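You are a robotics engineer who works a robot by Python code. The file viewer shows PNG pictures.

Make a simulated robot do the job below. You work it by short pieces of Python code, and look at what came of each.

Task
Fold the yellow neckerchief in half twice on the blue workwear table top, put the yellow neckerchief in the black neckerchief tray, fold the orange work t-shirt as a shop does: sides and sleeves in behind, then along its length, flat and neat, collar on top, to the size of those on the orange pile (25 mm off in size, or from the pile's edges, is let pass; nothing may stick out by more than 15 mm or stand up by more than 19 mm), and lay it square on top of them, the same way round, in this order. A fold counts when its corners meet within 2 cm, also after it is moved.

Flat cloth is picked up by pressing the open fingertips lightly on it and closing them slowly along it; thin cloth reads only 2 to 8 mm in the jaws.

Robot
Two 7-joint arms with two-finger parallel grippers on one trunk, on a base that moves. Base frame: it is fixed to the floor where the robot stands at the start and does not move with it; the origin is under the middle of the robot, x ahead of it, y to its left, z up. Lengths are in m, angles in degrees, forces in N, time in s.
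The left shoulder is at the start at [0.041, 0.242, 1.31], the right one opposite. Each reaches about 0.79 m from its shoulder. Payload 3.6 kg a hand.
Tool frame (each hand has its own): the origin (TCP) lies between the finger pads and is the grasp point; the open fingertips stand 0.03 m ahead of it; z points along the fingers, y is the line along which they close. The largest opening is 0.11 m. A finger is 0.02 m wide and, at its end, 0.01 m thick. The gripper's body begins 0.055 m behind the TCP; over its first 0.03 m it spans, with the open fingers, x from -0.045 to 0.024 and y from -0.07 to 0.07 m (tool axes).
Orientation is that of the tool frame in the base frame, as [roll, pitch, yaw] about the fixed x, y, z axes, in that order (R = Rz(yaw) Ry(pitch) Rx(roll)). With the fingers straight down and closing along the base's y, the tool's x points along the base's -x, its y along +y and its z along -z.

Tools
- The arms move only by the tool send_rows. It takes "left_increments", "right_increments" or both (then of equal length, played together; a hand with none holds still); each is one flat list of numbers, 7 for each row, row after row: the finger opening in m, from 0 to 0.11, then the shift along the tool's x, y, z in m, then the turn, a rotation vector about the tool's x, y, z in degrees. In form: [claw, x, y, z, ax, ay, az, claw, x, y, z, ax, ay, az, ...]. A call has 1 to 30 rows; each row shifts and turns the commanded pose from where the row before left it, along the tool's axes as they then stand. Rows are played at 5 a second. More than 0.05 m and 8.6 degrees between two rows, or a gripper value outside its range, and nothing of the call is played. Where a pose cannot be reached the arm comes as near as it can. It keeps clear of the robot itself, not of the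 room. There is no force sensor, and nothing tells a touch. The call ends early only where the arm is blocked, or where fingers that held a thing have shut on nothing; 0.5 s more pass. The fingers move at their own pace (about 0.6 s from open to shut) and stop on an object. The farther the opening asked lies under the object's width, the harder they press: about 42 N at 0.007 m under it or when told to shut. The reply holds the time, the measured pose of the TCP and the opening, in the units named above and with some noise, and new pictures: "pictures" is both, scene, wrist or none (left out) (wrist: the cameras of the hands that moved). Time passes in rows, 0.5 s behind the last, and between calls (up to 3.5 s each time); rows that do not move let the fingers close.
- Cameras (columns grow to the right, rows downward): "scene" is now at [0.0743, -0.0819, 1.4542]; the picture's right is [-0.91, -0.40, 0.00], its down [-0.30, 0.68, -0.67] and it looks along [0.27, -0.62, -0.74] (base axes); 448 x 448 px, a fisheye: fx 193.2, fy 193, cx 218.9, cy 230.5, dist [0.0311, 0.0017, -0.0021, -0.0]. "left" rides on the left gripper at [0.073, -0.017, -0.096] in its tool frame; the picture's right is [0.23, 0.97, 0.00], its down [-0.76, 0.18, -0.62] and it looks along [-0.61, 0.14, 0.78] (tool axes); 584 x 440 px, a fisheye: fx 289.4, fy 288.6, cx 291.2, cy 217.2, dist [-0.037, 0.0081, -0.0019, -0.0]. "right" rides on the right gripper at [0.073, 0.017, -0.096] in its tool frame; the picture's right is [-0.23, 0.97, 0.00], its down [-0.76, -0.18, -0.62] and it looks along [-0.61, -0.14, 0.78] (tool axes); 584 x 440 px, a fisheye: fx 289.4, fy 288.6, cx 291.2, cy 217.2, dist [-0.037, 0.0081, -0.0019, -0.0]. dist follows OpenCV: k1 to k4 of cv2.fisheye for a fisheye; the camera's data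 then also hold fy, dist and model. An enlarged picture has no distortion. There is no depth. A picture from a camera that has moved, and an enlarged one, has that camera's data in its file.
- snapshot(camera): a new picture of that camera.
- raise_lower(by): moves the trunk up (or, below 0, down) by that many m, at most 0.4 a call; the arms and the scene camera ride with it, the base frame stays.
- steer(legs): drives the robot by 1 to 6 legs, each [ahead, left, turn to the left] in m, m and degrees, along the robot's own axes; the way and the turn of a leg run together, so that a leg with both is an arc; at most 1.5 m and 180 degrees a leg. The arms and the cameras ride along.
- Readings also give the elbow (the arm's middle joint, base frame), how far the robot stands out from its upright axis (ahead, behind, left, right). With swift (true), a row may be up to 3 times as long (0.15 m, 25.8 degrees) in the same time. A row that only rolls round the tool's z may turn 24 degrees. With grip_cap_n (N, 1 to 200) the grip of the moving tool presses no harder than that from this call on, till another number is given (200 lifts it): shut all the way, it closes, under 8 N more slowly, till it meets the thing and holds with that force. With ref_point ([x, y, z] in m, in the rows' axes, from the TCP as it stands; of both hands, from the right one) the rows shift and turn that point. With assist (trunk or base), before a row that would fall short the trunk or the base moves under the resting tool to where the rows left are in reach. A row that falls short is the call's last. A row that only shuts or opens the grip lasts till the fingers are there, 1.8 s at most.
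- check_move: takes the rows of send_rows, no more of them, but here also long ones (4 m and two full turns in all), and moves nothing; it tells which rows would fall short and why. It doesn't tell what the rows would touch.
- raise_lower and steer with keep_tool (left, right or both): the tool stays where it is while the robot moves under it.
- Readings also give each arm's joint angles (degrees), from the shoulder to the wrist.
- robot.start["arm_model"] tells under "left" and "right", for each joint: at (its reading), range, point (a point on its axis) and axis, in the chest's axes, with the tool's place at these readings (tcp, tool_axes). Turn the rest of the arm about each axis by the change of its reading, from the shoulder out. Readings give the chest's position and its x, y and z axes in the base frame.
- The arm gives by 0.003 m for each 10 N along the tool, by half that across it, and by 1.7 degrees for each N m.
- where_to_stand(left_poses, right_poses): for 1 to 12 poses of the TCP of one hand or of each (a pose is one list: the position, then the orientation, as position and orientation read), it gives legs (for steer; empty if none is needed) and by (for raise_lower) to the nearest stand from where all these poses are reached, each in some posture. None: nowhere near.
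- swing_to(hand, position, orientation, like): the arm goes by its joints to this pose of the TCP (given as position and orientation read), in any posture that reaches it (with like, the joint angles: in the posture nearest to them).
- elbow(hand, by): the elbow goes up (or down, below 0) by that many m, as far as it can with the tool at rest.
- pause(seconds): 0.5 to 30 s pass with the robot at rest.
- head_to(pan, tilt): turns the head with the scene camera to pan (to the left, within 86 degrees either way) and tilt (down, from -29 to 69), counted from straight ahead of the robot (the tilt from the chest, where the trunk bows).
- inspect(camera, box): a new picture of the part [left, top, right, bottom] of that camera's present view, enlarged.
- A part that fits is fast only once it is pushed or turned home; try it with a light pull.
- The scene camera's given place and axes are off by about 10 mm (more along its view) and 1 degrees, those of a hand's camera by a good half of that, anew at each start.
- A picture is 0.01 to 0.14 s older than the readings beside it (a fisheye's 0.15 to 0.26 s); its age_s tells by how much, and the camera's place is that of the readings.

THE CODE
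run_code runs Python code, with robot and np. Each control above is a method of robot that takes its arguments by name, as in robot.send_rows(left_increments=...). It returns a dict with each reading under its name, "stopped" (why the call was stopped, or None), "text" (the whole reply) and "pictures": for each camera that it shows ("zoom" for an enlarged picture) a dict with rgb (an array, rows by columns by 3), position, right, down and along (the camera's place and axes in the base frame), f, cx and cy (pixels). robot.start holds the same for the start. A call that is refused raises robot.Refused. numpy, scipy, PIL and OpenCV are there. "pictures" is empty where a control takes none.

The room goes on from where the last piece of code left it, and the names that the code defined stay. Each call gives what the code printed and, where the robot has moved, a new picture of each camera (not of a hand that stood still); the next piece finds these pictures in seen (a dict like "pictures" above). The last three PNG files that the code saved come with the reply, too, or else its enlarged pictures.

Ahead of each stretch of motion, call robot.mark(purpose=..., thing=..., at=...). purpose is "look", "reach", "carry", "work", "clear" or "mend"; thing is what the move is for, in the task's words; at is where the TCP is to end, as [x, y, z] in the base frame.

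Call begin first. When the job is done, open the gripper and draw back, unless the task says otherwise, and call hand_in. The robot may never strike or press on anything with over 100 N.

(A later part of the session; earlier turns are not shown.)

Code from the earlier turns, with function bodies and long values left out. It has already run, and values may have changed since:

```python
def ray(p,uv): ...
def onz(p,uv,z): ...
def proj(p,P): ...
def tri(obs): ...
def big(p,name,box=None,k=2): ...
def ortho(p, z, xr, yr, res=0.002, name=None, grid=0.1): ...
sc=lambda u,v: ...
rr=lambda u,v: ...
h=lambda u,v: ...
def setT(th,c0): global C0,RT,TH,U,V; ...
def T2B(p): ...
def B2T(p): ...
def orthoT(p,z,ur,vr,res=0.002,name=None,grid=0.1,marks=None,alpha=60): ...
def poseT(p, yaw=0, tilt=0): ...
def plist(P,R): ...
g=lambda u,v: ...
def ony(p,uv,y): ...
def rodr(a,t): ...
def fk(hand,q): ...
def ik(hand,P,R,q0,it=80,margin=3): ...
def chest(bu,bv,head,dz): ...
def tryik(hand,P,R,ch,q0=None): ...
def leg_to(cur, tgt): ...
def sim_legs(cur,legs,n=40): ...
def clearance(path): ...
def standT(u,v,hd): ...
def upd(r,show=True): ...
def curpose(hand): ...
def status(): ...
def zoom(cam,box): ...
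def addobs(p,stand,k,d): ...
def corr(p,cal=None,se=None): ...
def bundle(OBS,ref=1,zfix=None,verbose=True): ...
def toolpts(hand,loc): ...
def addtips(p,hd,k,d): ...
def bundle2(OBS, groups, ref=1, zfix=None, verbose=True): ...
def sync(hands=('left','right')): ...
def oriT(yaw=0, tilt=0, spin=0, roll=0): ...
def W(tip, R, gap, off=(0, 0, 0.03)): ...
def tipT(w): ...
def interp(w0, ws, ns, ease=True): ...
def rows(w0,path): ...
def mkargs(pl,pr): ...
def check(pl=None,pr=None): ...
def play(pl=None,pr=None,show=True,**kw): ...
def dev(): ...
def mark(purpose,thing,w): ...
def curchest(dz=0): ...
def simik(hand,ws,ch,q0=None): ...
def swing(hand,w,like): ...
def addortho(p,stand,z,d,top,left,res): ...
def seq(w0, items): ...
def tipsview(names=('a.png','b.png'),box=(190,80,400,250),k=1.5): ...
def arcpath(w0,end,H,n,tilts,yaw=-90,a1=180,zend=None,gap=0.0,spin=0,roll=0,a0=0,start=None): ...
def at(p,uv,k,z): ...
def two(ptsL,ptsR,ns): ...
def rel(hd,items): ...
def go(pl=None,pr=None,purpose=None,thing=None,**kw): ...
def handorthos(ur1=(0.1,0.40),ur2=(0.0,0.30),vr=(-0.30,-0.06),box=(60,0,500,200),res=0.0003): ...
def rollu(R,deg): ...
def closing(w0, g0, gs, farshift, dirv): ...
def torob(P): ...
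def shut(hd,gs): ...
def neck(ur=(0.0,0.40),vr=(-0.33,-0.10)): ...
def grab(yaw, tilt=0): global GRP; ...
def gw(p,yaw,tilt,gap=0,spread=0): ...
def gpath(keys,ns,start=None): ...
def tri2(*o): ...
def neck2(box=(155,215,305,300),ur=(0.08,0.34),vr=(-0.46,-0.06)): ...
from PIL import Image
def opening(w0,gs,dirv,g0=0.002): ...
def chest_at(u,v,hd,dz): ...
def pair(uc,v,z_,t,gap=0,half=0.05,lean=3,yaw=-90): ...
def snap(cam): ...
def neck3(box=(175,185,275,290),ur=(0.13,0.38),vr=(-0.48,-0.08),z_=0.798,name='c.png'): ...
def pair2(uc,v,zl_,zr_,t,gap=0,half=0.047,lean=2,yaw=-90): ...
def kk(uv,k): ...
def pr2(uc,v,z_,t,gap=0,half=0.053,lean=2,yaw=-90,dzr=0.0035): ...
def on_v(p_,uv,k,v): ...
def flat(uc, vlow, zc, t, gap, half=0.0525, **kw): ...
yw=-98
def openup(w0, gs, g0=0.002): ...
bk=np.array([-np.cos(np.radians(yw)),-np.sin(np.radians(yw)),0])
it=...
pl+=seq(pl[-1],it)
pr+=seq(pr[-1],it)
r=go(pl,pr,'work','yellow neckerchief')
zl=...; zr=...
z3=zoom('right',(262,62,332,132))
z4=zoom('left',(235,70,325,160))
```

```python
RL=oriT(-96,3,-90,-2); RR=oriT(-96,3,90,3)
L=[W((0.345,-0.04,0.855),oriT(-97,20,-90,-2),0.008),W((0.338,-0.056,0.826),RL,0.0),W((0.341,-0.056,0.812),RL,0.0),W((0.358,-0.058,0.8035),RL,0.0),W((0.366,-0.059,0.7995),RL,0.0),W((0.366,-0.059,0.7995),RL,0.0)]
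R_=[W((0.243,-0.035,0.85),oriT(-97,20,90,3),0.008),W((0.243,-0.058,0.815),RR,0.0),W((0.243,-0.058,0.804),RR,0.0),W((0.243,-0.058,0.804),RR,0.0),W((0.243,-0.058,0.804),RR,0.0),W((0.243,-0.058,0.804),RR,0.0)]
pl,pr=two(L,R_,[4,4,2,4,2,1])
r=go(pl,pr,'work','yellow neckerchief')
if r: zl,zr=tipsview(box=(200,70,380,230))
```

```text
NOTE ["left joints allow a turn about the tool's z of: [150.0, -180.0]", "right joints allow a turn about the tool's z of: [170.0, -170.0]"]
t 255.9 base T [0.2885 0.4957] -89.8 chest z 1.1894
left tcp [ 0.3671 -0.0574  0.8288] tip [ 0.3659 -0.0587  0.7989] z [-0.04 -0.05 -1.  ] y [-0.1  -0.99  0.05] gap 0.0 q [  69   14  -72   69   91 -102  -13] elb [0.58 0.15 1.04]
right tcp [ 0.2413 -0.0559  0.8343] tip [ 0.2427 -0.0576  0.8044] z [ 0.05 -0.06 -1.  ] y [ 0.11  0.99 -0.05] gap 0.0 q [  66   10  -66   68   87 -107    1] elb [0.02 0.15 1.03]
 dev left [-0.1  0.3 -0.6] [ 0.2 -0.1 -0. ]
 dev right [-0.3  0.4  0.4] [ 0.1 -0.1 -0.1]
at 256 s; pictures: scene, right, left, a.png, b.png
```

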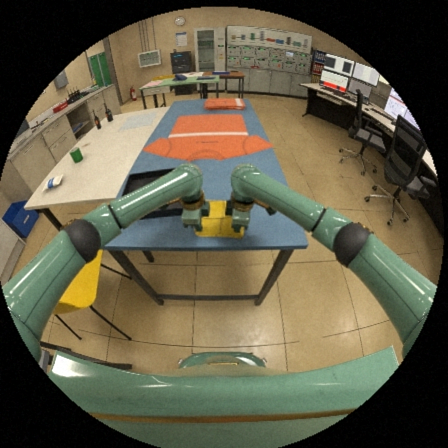

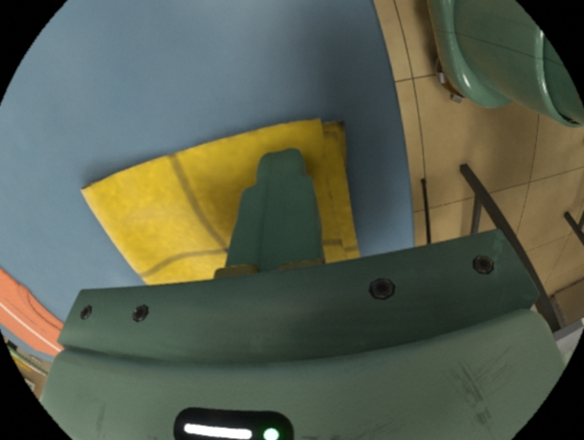

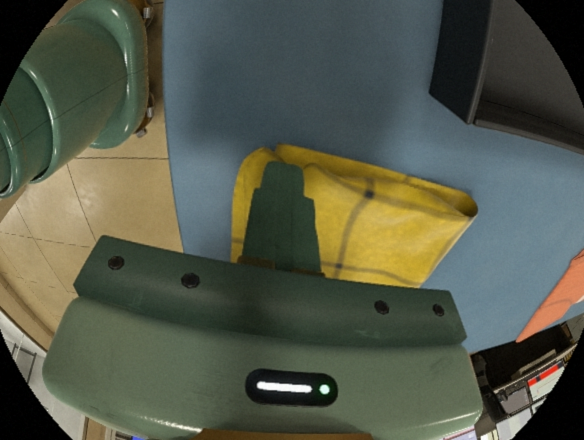

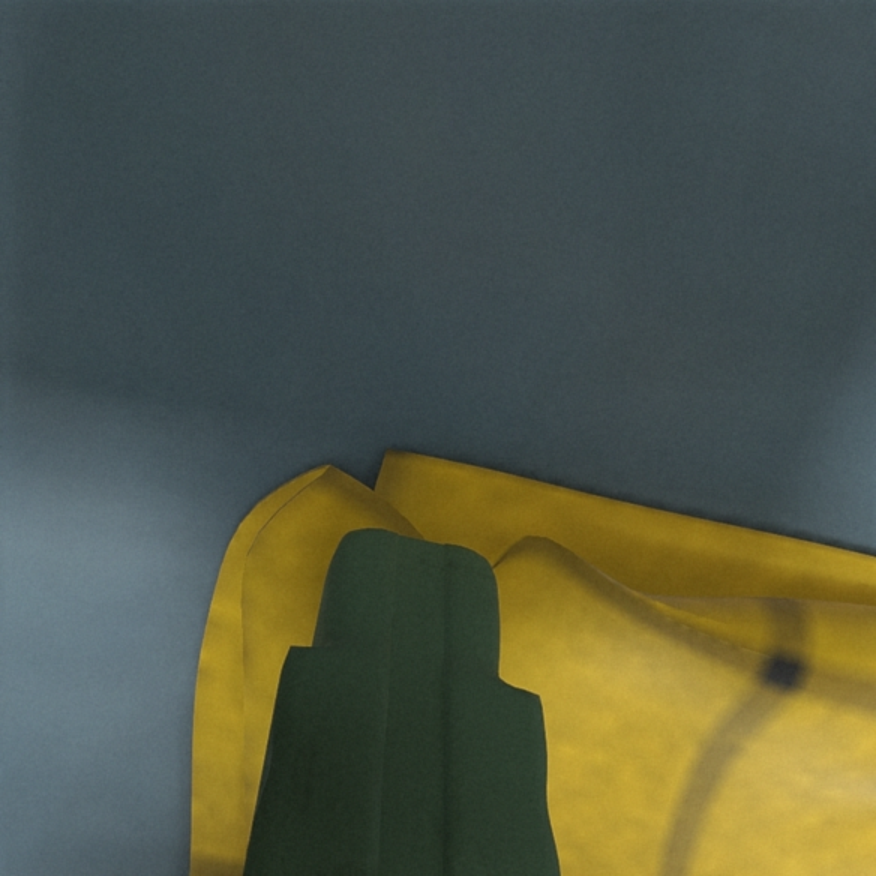

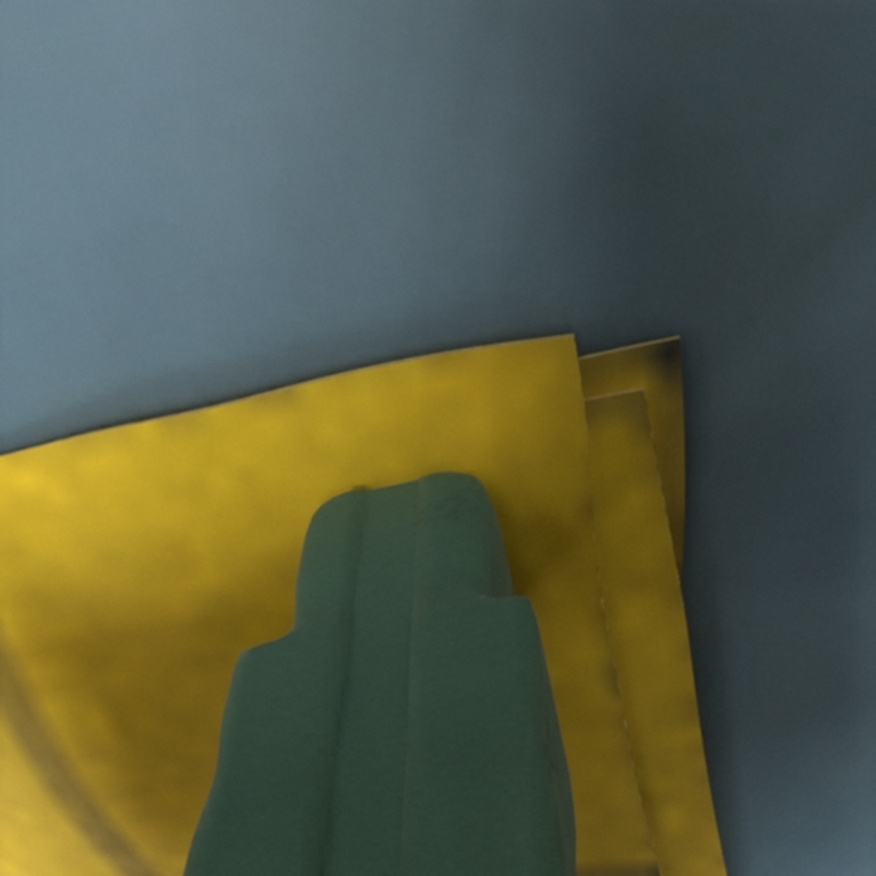

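```python
L=[W((0.366,-0.059,0.7945),RL,0.0),W((0.366,-0.059,0.7945),RL,0.0),W((0.367,-0.059,0.815),RL,0.0),W((0.375,-0.065,0.85),RL,0.0)]
R_=[W((0.243,-0.058,0.804),RR,0.0),W((0.243,-0.058,0.804),RR,0.0),W((0.243,-0.058,0.82),RR,0.0),W((0.225,-0.065,0.854),RR,0.0)]
pl,pr=two(L,R_,[2,2,3,3])
r=go(pl[:4],pr[:4],'work','yellow neckerchief')
r=go(pl[4:],pr[4:],'clear','yellow neckerchief')
if r:
    zl,zr=tipsview(box=(200,50,420,230)); z1=zoom('scene',(180,180,270,260)); big(z1,'c.png',k=2)
```

```text
NOTE ["left joints allow a turn about the tool's z of: [150.0, -180.0]", "right joints allow a turn about the tool's z of: [170.0, -170.0]"]
t 257.5 base T [0.2885 0.4957] -89.8 chest z 1.1897
left tcp [ 0.3669 -0.0577  0.828 ] tip [ 0.3657 -0.0591  0.7981] z [-0.04 -0.05 -1.  ] y [-0.11 -0.99  0.05] gap 0.0 q [  69   14  -72   69   91 -102  -14] elb [0.58 0.15 1.04]
right tcp [ 0.2414 -0.0561  0.8341] tip [ 0.2428 -0.0578  0.8042] z [ 0.05 -0.06 -1.  ] y [ 0.11  0.99 -0.05] gap 0.0 q [  66   10  -66   68   87 -107    1] elb [0.02 0.15 1.03]
 dev left [-0.3 -0.1  3.6] [ 0.1 -0.1 -0.1]
 dev right [-0.2  0.2  0.2] [ 0.1 -0.1 -0.1]
NOTE ["left joints allow a turn about the tool's z of: [160.0, -180.0]", "right joints allow a turn about the tool's z of: [170.0, -170.0]"]
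t 259.8 base T [0.2885 0.4957] -89.8 chest z 1.1896
left tcp [ 0.3763 -0.0634  0.8791] tip [ 0.3752 -0.0647  0.8492] z [-0.04 -0.05 -1.  ] y [-0.1  -0.99  0.05] gap 0.0 q [  73   16  -71   73   98 -109   -9] elb [0.59 0.14 1.07]
right tcp [ 0.2224 -0.0644  0.8835] tip [ 0.2239 -0.0661  0.8536] z [ 0.05 -0.06 -1.  ] y [ 0.11  0.99 -0.05] gap 0.0 q [  70   13  -65   73   95 -114    5] elb [0.   0.15 1.05]
 dev left [ 0.2  0.3 -0.8] [ 0.2 -0.2 -0. ]
 dev right [-1.1 -1.1 -0.4] [ 0.1 -0.1 -0.1]
at 260 s; pictures: scene, right, left, a.png, b.png, c.png
```

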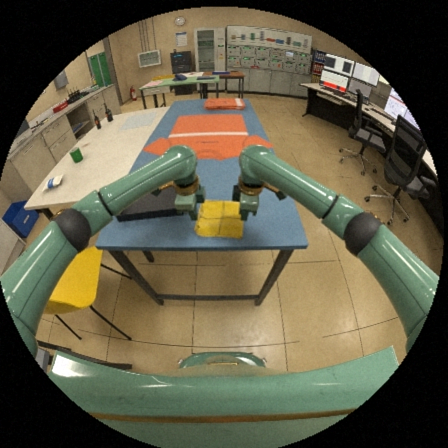

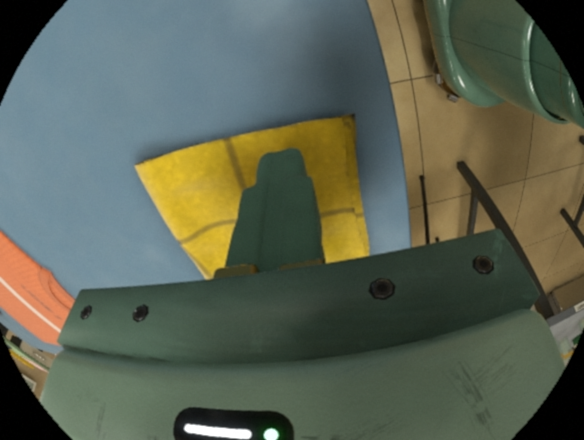

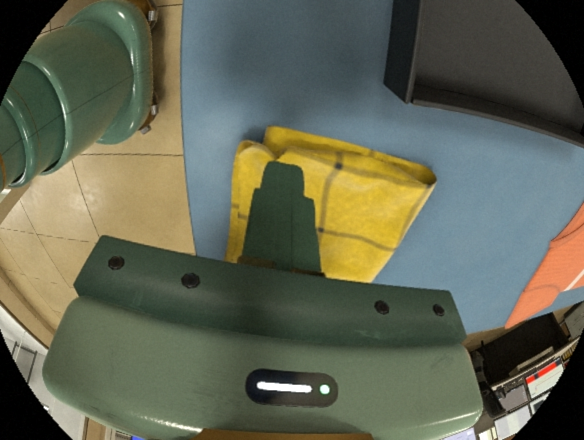

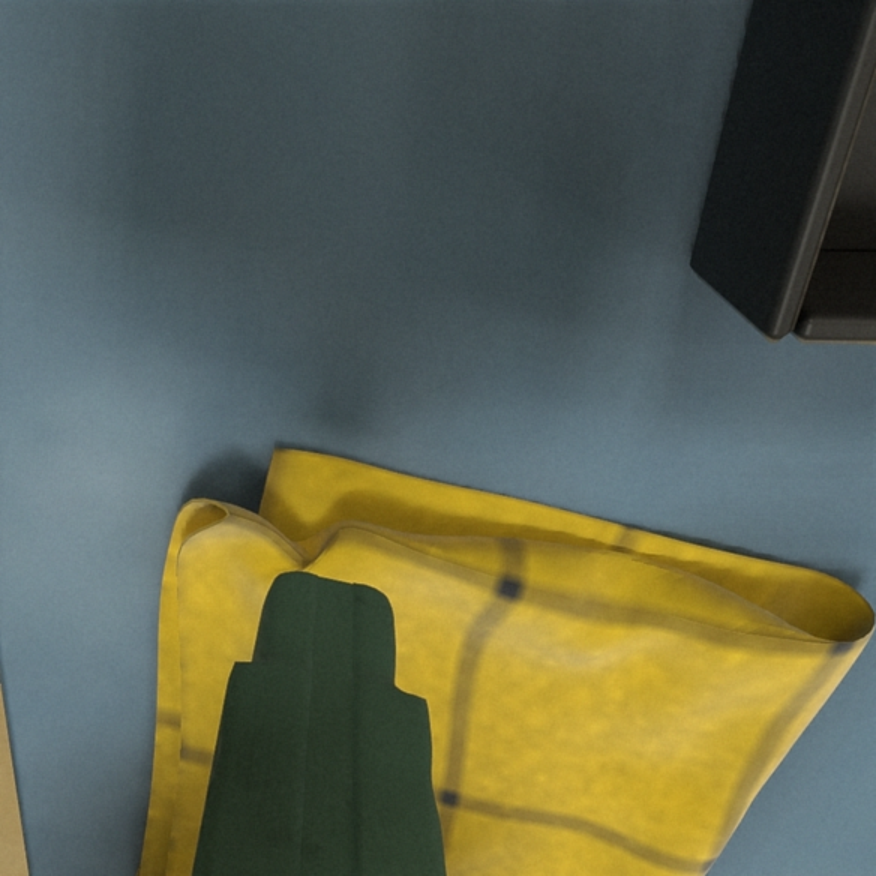

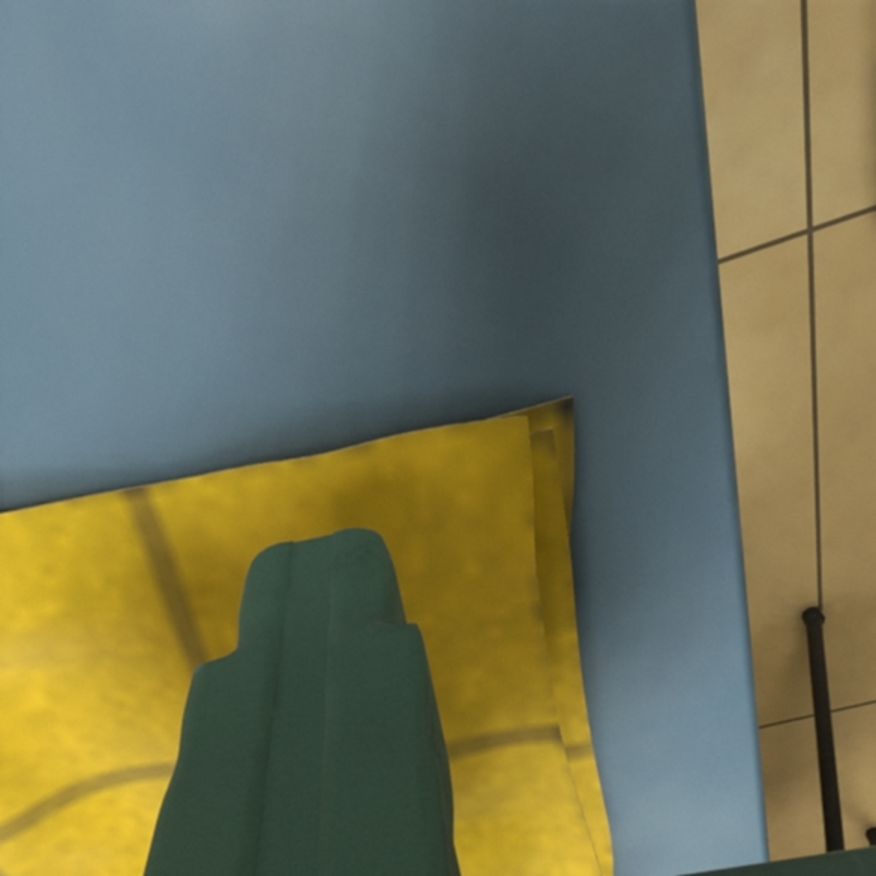

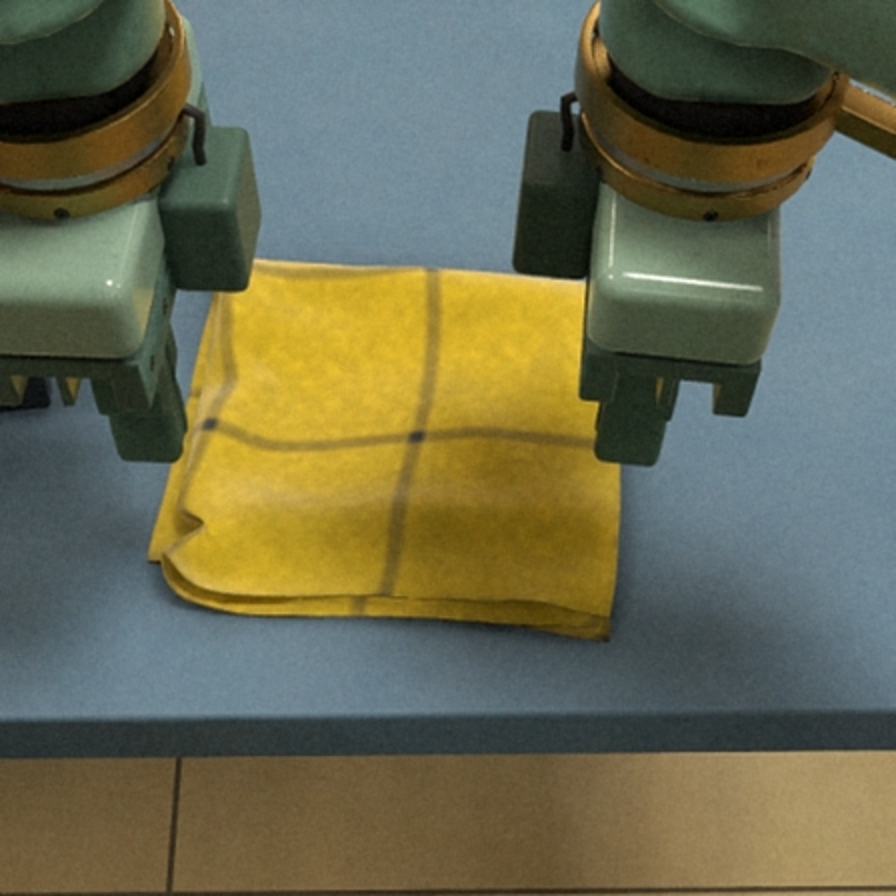

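```python
A=tri2((zl,(228,513),1.5),(z1,(164,555),2)); A2=tri2((zl,(200,499),1.5),(z1,(161,563),2)); B=tri2((zl,(275,448),1.5),(z1,(149,560),2))
print(A,A2,B,np.linalg.norm(A[0]-B[0]),np.linalg.norm((A[0]-B[0])[:2]))
C2=tri2((zr,(572,396),1.5),(z1,(608,640),2)); C4=tri2((zr,(528,417),1.5),(z1,(611,615),2)); print(C2,C4,np.linalg.norm(C2[0]-C4[0]))
z5=zoom('scene',(190,222,212,244)); big(z5,'a.png',k=1.5); z6=zoom('scene',(228,225,250,247)); big(z6,'b.png',k=1.5); Image.new('RGB',(8,8)).save('c.png')
```

```text
(array([ 0.3752, -0.0487,  0.8108]), array([0.0009, 0.0009])) (array([ 0.3767, -0.0439,  0.8114]), array([0.0021, 0.0021])) (array([ 0.383 , -0.0571,  0.7965]), array([0.0013, 0.0013])) 0.018327302038216094 0.011462983904725698
(array([ 0.2256, -0.0229,  0.7991]), array([0.0016, 0.0016])) (array([ 0.2248, -0.0309,  0.8031]), array([0.0022, 0.0022])) 0.00897997772825746
at 260 s; pictures: a.png, b.png, c.png
```

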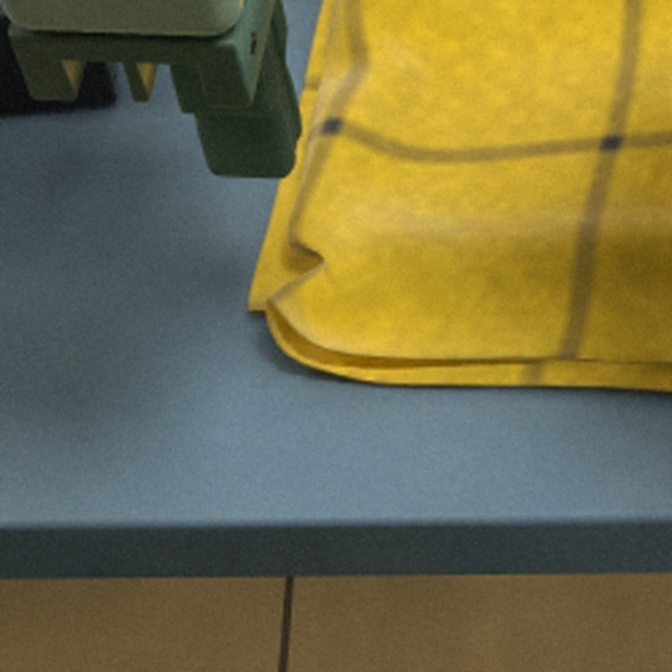

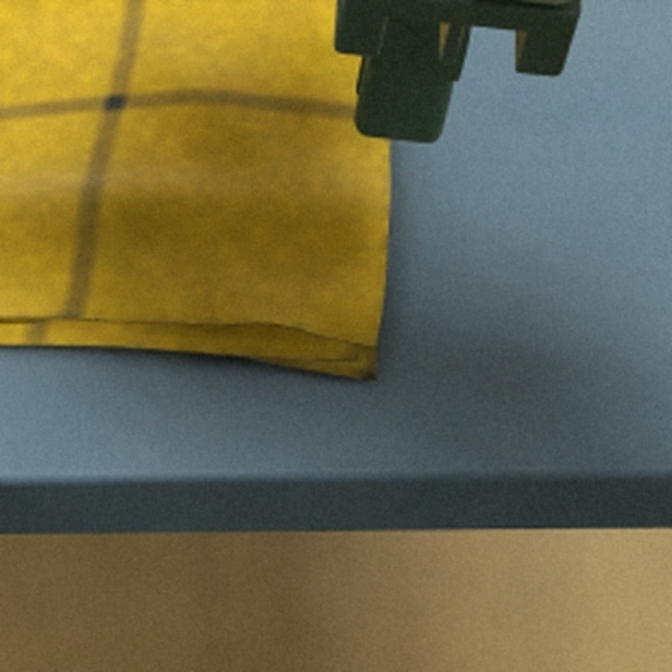

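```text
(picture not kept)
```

```python
RL1=oriT(-99,0,-90,-2); RR1=oriT(-99,0,90,2); RL0=oriT(-90,0,-90,-2); RR0=oriT(-90,0,90,2)
pL=np.array([0.350,-0.100]); pR=np.array([0.247,-0.085])
c0=(pL+pR)/2; c1=c0+np.array([0.0,0.068]); Rz=np.array([[np.cos(np.radians(9)),-np.sin(np.radians(9))],[np.sin(np.radians(9)),np.cos(np.radians(9))]])
qL=c1+Rz@(pL-c0); qR=c1+Rz@(pR-c0); print(qL,qR)
L=[W((*pL,0.822),RL1,0),W((*pL,0.7968),RL1,0),W((*pL,0.7968),RL1,0),W((*qL,0.7972),RL0,0),W((*qL,0.7972),RL0,0)]
R_=[W((*pR,0.826),RR1,0),W((*pR,0.8022),RR1,0),W((*pR,0.8022),RR1,0),W((*qR,0.8024),RR0,0),W((*qR,0.8024),RR0,0)]
pl,pr=two(L,R_,[4,3,1,9,1])
r=go(pl,pr,'reach','yellow neckerchief')
if r:
    zl,zr=tipsview(box=(170,50,420,250)); z1=zoom('scene',(180,190,270,270)); big(z1,'c.png',k=2)
```

```text
[ 0.3505 -0.0239] [ 0.2465 -0.0251]
NOTE ["left joints allow a turn about the tool's z of: [170.0, -170.0]", "right joints allow a turn about the tool's z of: [170.0, -170.0]"]
t 263.5 base T [0.2885 0.4957] -89.8 chest z 1.1896
left tcp [ 0.3517 -0.0233  0.8283] tip [ 0.3507 -0.0234  0.7983] z [-0.03 -0.01 -1.  ] y [ 0.   -1.    0.01] gap 0.0 q [  67   15  -73   76   94 -106    0] elb [0.58 0.16 1.03]
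right tcp [ 0.2453 -0.0261  0.8333] tip [ 0.2463 -0.0262  0.8033] z [ 0.03 -0.01 -1.  ] y [ 0.    1.   -0.01] gap 0.0 q [  64   11  -67   74   91 -112    2] elb [0.02 0.16 1.02]
 dev left [0.1 0.4 1.1] [-0.3 -0.   0.1]
 dev right [-0.1 -1.1  0.9] [-0.3 -0.  -0. ]
at 264 s; pictures: scene, right, left, a.png, b.png, c.png
```

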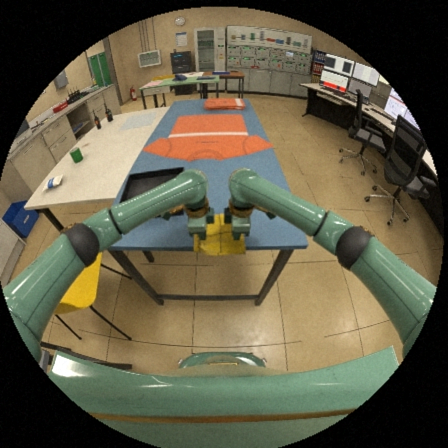

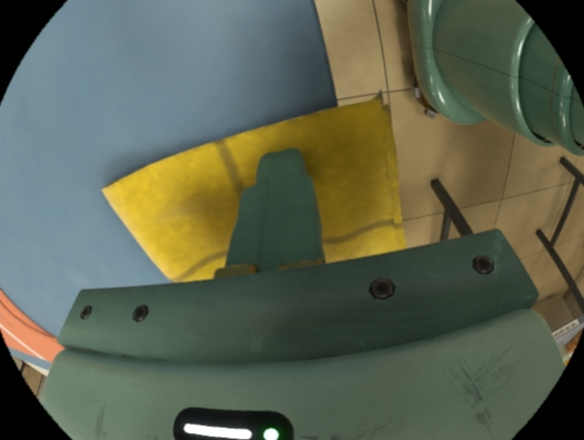

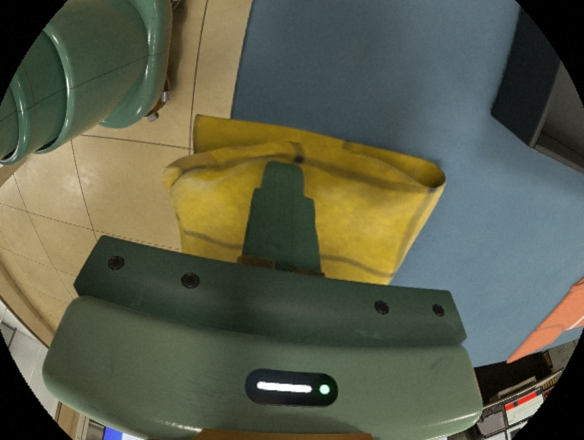

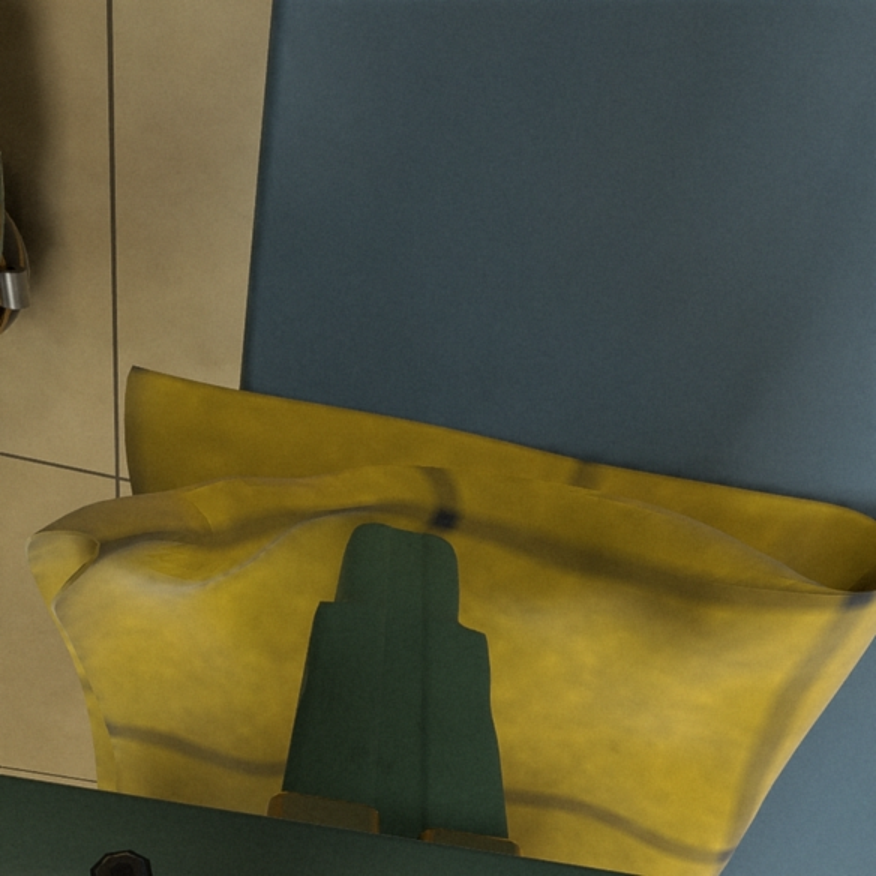

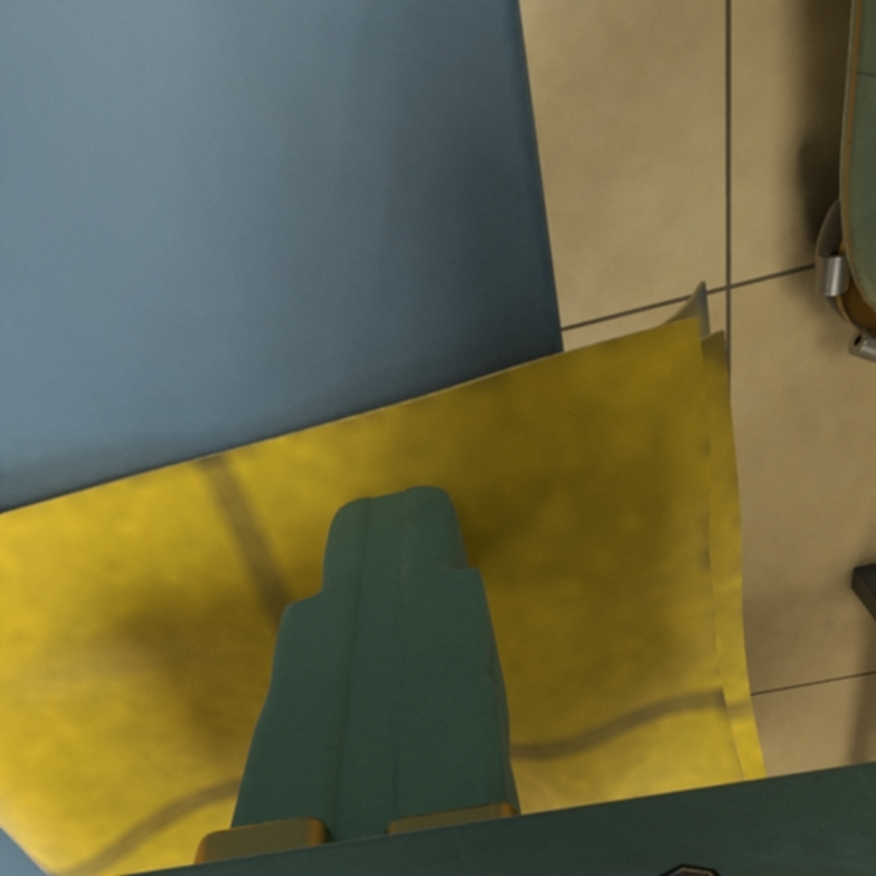

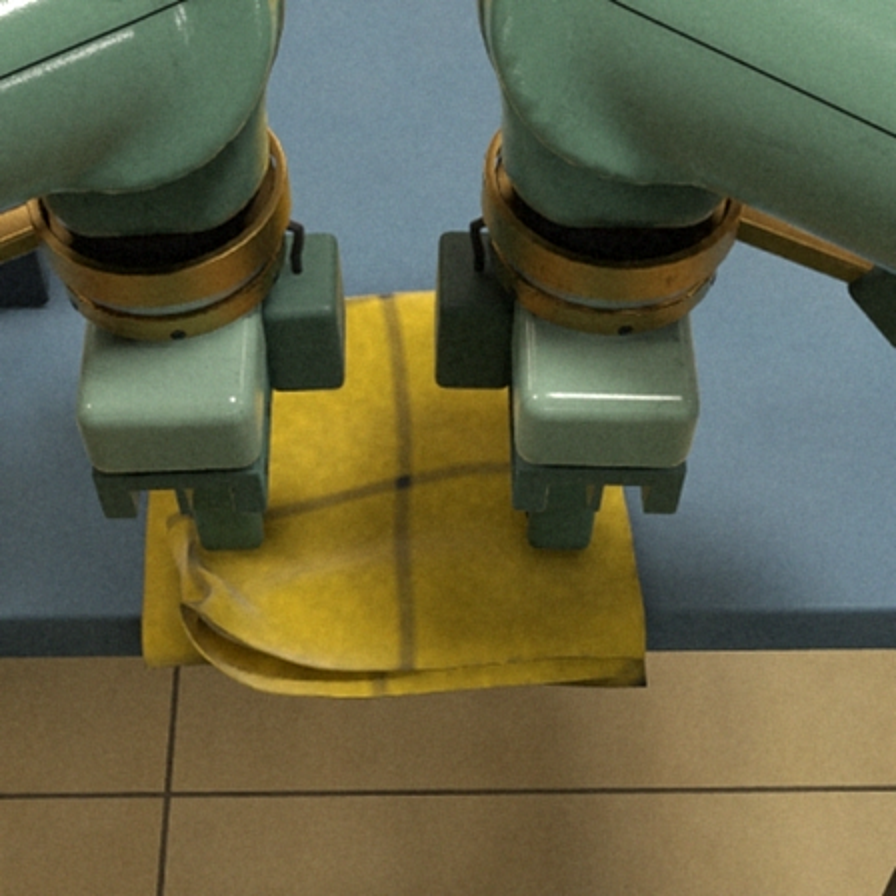

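```python
ks_=[pr2(0.2985,-0.022,0.83,3,0.0,half=0.053),pr2(0.299,0.02,0.868,25,0.03,half=0.056),pr2(0.30,0.065,0.835,52,0.062,half=0.058),pr2(0.30,0.058,0.794,72,0.062,half=0.058)]
pl,pr=two([k[0] for k in ks_],[k[1] for k in ks_],[3,4,5,5])
r=go(pl,pr,'reach','yellow neckerchief')
if r:
    zl,zr=tipsview(box=(190,60,400,270)); z1=zoom('scene',(180,200,265,275)); big(z1,'c.png',k=2)
```

```text
NOTE ["left joints allow a turn about the tool's z of: [280.0, -190.0]", "right joints allow a turn about the tool's z of: [190.0, -280.0]"]
t 267.9 base T [0.2885 0.4957] -89.8 chest z 1.19
left tcp [0.3592 0.0862 0.8023] tip [0.3583 0.0577 0.7929] z [-0.03 -0.95 -0.31] y [-0.   -0.31  0.95] gap 0.062 q [  51   24 -110  108    2 -114   56] elb [0.63 0.23 0.96]
right tcp [0.24   0.0858 0.8053] tip [0.241  0.0573 0.7962] z [ 0.04 -0.95 -0.3 ] y [ 0.    0.3  -0.95] gap 0.062 q [  50   21 -108  107    2 -115   54] elb [-0.04  0.23  0.95]
 dev left [ 0.3 -0.3 -1.1] [ 0.3 -0.1  0.2]
 dev right [-1.  -0.7 -1.3] [-0.3 -0.1 -0. ]
at 268 s; pictures: scene, right, left, a.png, b.png, c.png
```

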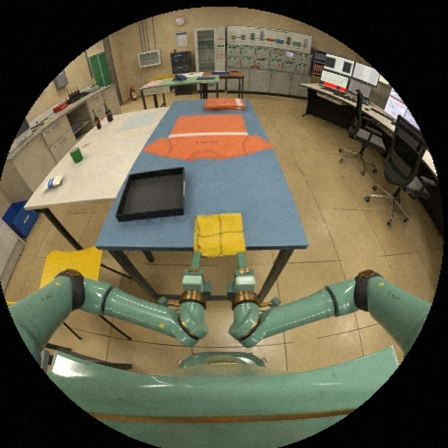

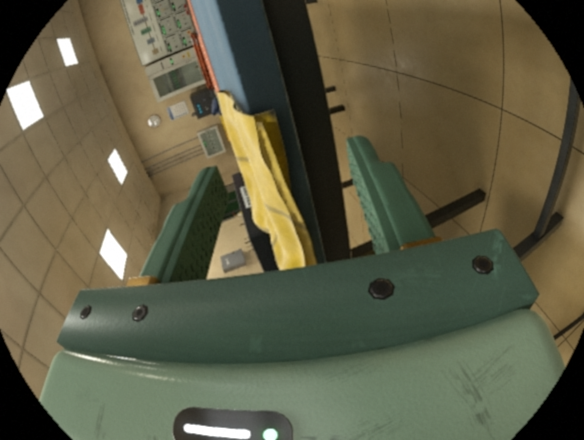

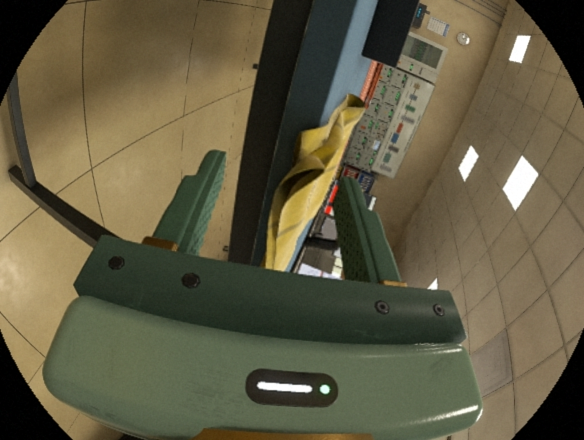

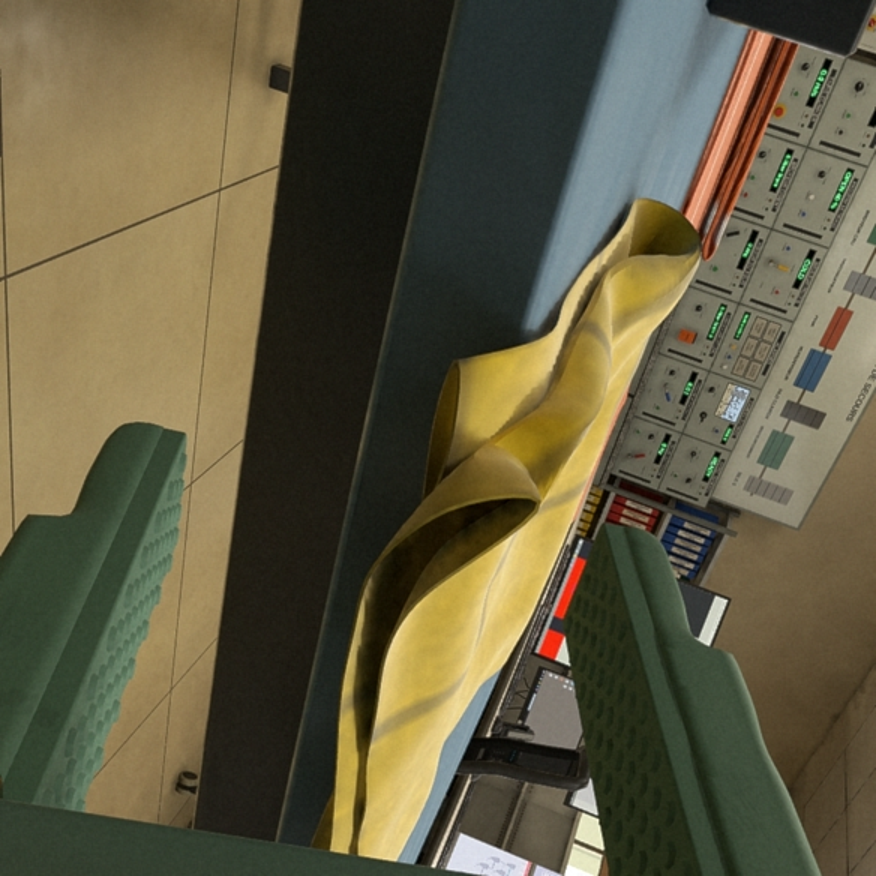

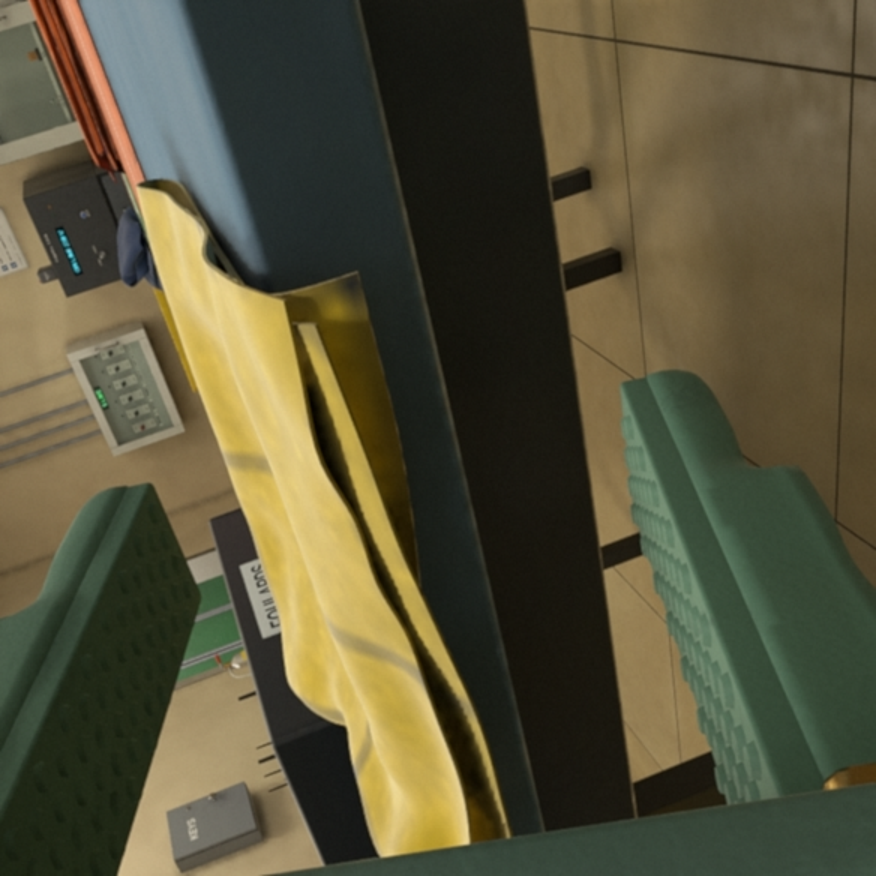

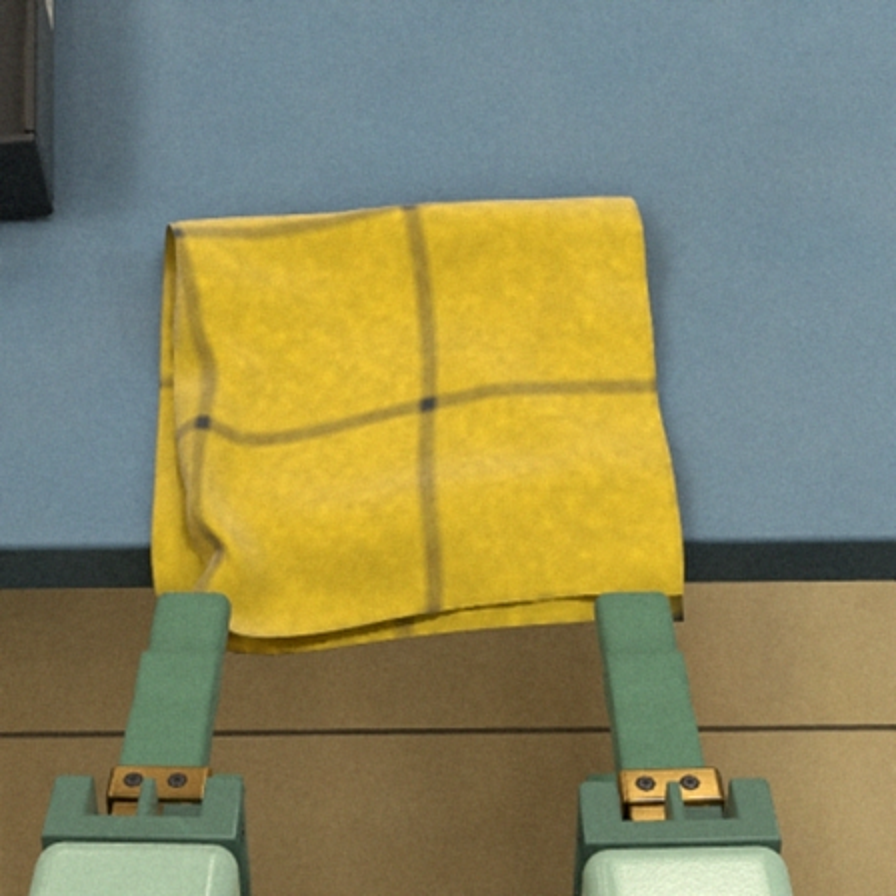

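```python
print('R2',tri2((zr,(358,272),1.5),(z1,(683,621),2)),'R4',tri2((zr,(283,297),1.5),(z1,(683,595),2)))
print('L bottom',tri2((zl,(457,361),1.5),(z1,(155,596),2)))
for v_ in (0.03,0.035,0.04,0.045): print(v_,'top apex',on_v(zl,(540,500),1.5,v_).round(4),'top lower edge',on_v(zl,(365,580),1.5,v_).round(4),'R3',on_v(zr,(314,324),1.5,v_).round(4))
print('quarter top',tri2((zl,(373,740),1.5),(z1,(435,612),2)),tri2((zr,(420,680),1.5),(z1,(435,612),2)))
print('dot top',tri2((zl,(610,345),1.5),(z1,(202,422),2)), 'bottom mark',at(z1,(165,385),2,0.80).round(4))
orthoT([corr(z1)],0.802,(0.2,0.41),(-0.15,0.07),0.00025,'c.png',grid=0.05); Image.new('RGB',(8,8)).save('a.png'); Image.new('RGB',(8,8)).save('b.png')
```

```text
R2 (array([0.2173, 0.0293, 0.7872]), array([0.0018, 0.0018])) R4 (array([0.2181, 0.0267, 0.7983]), array([0.0016, 0.0016]))
L bottom (array([0.3757, 0.0218, 0.7902]), array([0.0016, 0.0016]))
0.03 top apex [0.3595 0.03   0.8116] top lower edge [0.3298 0.03   0.7851] R3 [0.2238 0.03   0.795 ]
0.035 top apex [0.3621 0.035  0.8119] top lower edge [0.3334 0.035  0.7863] R3 [0.2221 0.035  0.7956]
0.04 top apex [0.3648 0.04   0.8122] top lower edge [0.337  0.04   0.7874] R3 [0.2203 0.04   0.7962]
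0.045 top apex [0.3675 0.045  0.8125] top lower edge [0.3406 0.045  0.7886] R3 [0.2186 0.045  0.7968]
quarter top (array([0.2912, 0.03  , 0.7956]), array([0.0001, 0.0001])) (array([0.2921, 0.0311, 0.796 ]), array([0.0012, 0.0012]))
dot top (array([ 0.3657, -0.0317,  0.8098]), array([0.0015, 0.0015])) bottom mark [ 0.3788 -0.0529  0.8   ]
at 268 s; pictures: c.png, a.png, b.png
```

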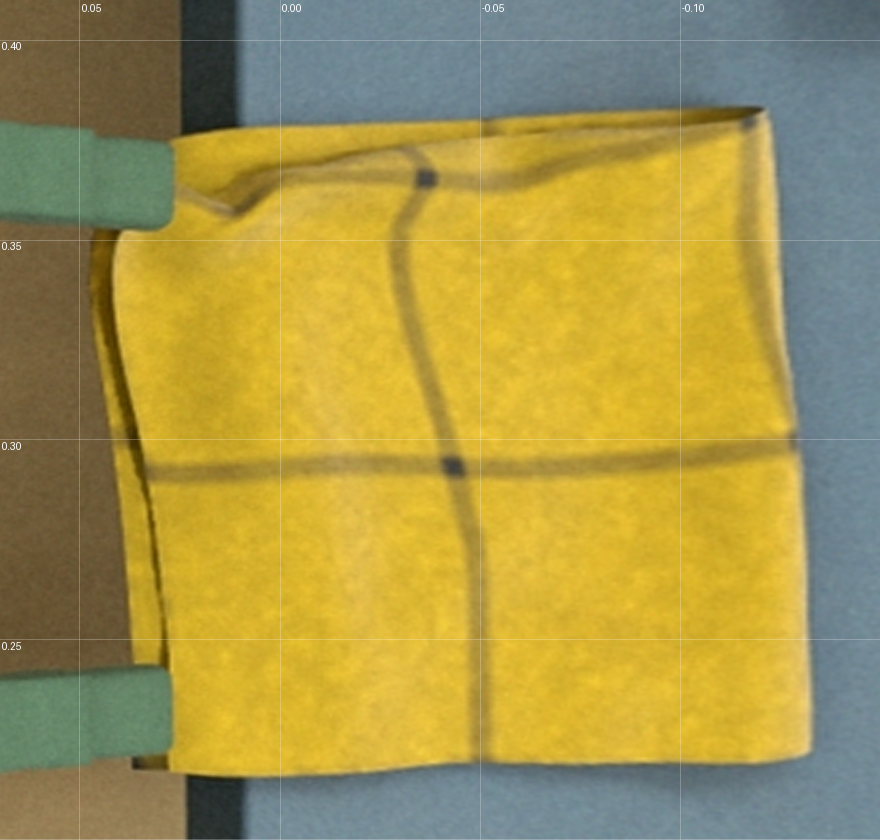

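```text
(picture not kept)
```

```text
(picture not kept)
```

```python
def flat1(hand,u,vlow,zc,t,gap,yaw=-90,lean=2):
    return W((u,vlow-gap/2*np.cos(np.radians(t)),zc),oriT(yaw,t,-90 if hand=='left' else 90,-lean if hand=='left' else lean),gap)
pl,pr=two([flat1('left',0.358,0.045,0.797,78,0.055)],[flat1('right',0.243,0.022,0.780,86,0.07)],[5])
r=go(pl,pr,'reach','yellow neckerchief')
if r:
    zl=zoom('left',(190,60,400,270)); big(zl,'a.png',k=1.5); zr=zoom('right',(200,70,320,200)); big(zr,'b.png',k=1.5)
```

```text
NOTE ["left joints allow a turn about the tool's z of: [280.0, -180.0]", "right joints allow a turn about the tool's z of: [140.0, -270.0]"]
t 269.4 base T [0.2885 0.4957] -89.8 chest z 1.1901
left tcp [0.3593 0.068  0.8024] tip [0.3583 0.0387 0.7961] z [-0.03 -0.98 -0.21] y [-0.   -0.21  0.98] gap 0.056 q [  53   22 -112  103   -2 -114   60] elb [0.63 0.23 0.97]
right tcp [0.2409 0.049  0.7814] tip [0.2418 0.0191 0.7793] z [ 0.03 -1.   -0.07] y [-0.    0.07 -1.  ] gap 0.069 q [  50   16 -112   88  -10 -113   65] elb [-0.01  0.23  0.95]
 dev left [ 0.3 -0.6 -0.9] [ 0.2 -0.1  0.2]
 dev right [-1.2 -0.5 -0.7] [-0.   0.1 -0.2]
at 269 s; pictures: scene, right, left, a.png, b.png
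```

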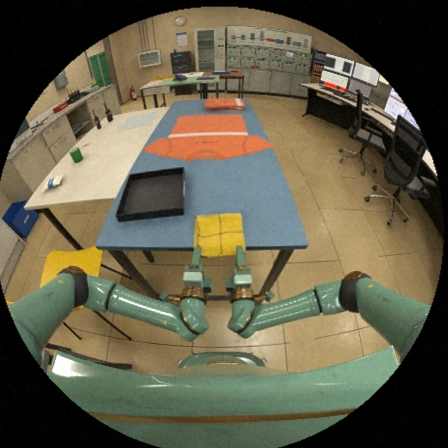

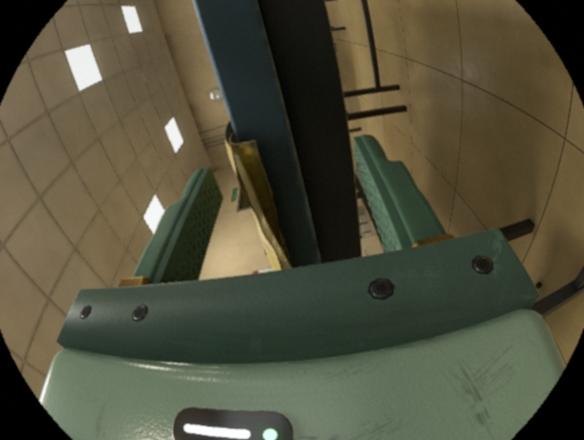

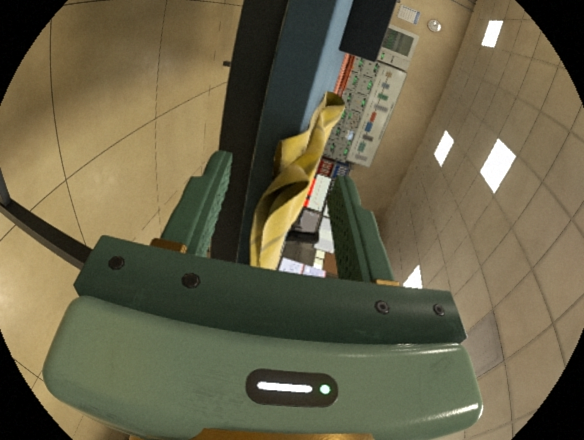

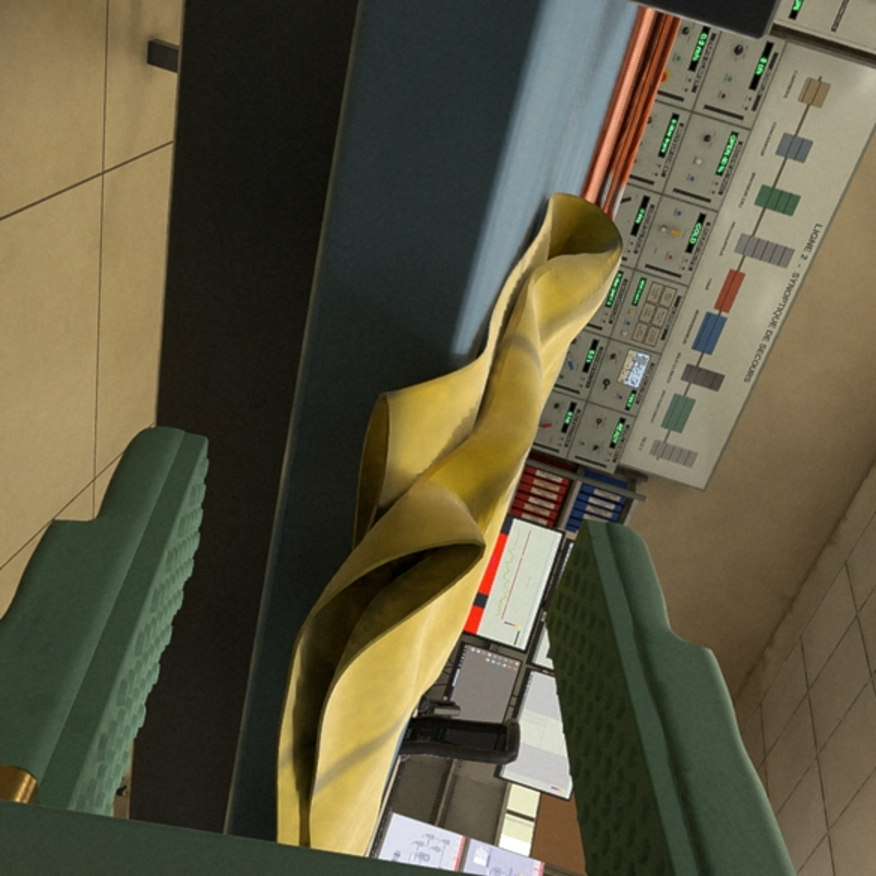

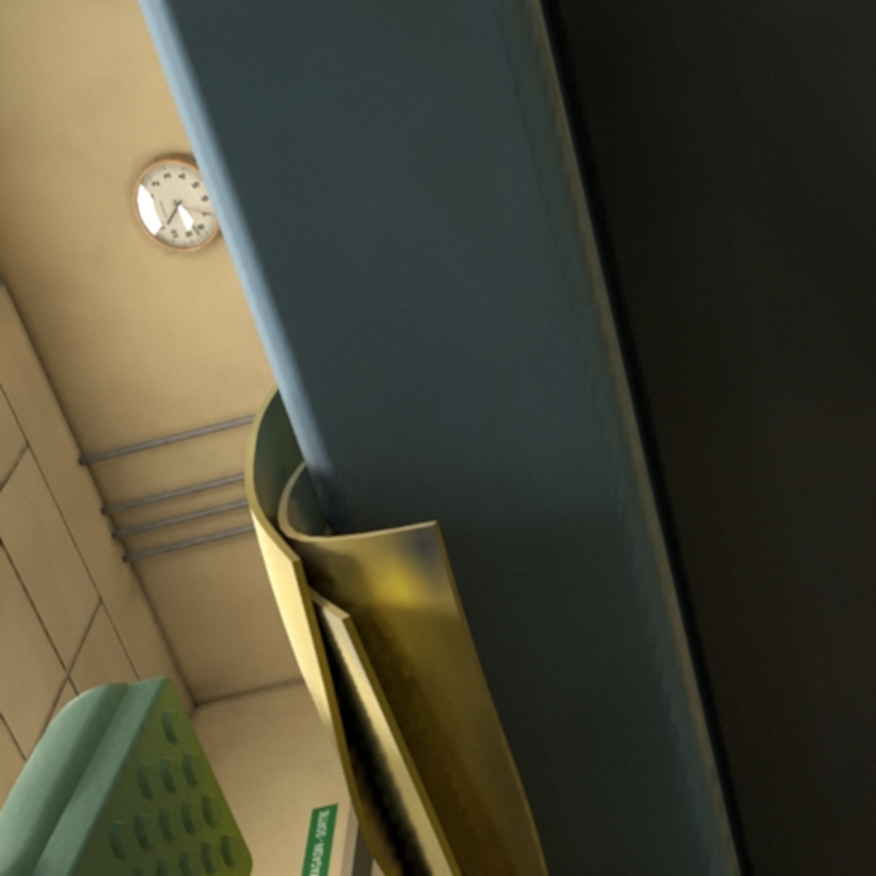

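```python
for v_ in (0.003,0.008):
    print(v_,'L2',on_v(zr,(305,462),1.5,v_).round(4),'L1',on_v(zr,(328,527),1.5,v_).round(4),'L4',on_v(zr,(277,390),1.5,v_).round(4))
print(on_v(zr,(436,521),1.5,0.029).round(4),on_v(zr,(299,560),1.5,0.027).round(4),on_v(zr,(347,616),1.5,0.034).round(4))
z3=zoom('right',(220,122,260,162)); big(z3,'b.png',k=1.5); Image.new('RGB',(8,8)).save('a.png')
```

```text
0.003 L2 [0.222  0.003  0.7985] L1 [0.2279 0.003  0.7986] L4 [0.2156 0.003  0.7986]
0.008 L2 [0.2202 0.008  0.7973] L1 [0.226  0.008  0.7974] L4 [0.2141 0.008  0.7974]
[0.2191 0.029  0.7852] [0.2203 0.027  0.796 ] [0.2222 0.034  0.7925]
at 269 s; pictures: b.png, a.png
```

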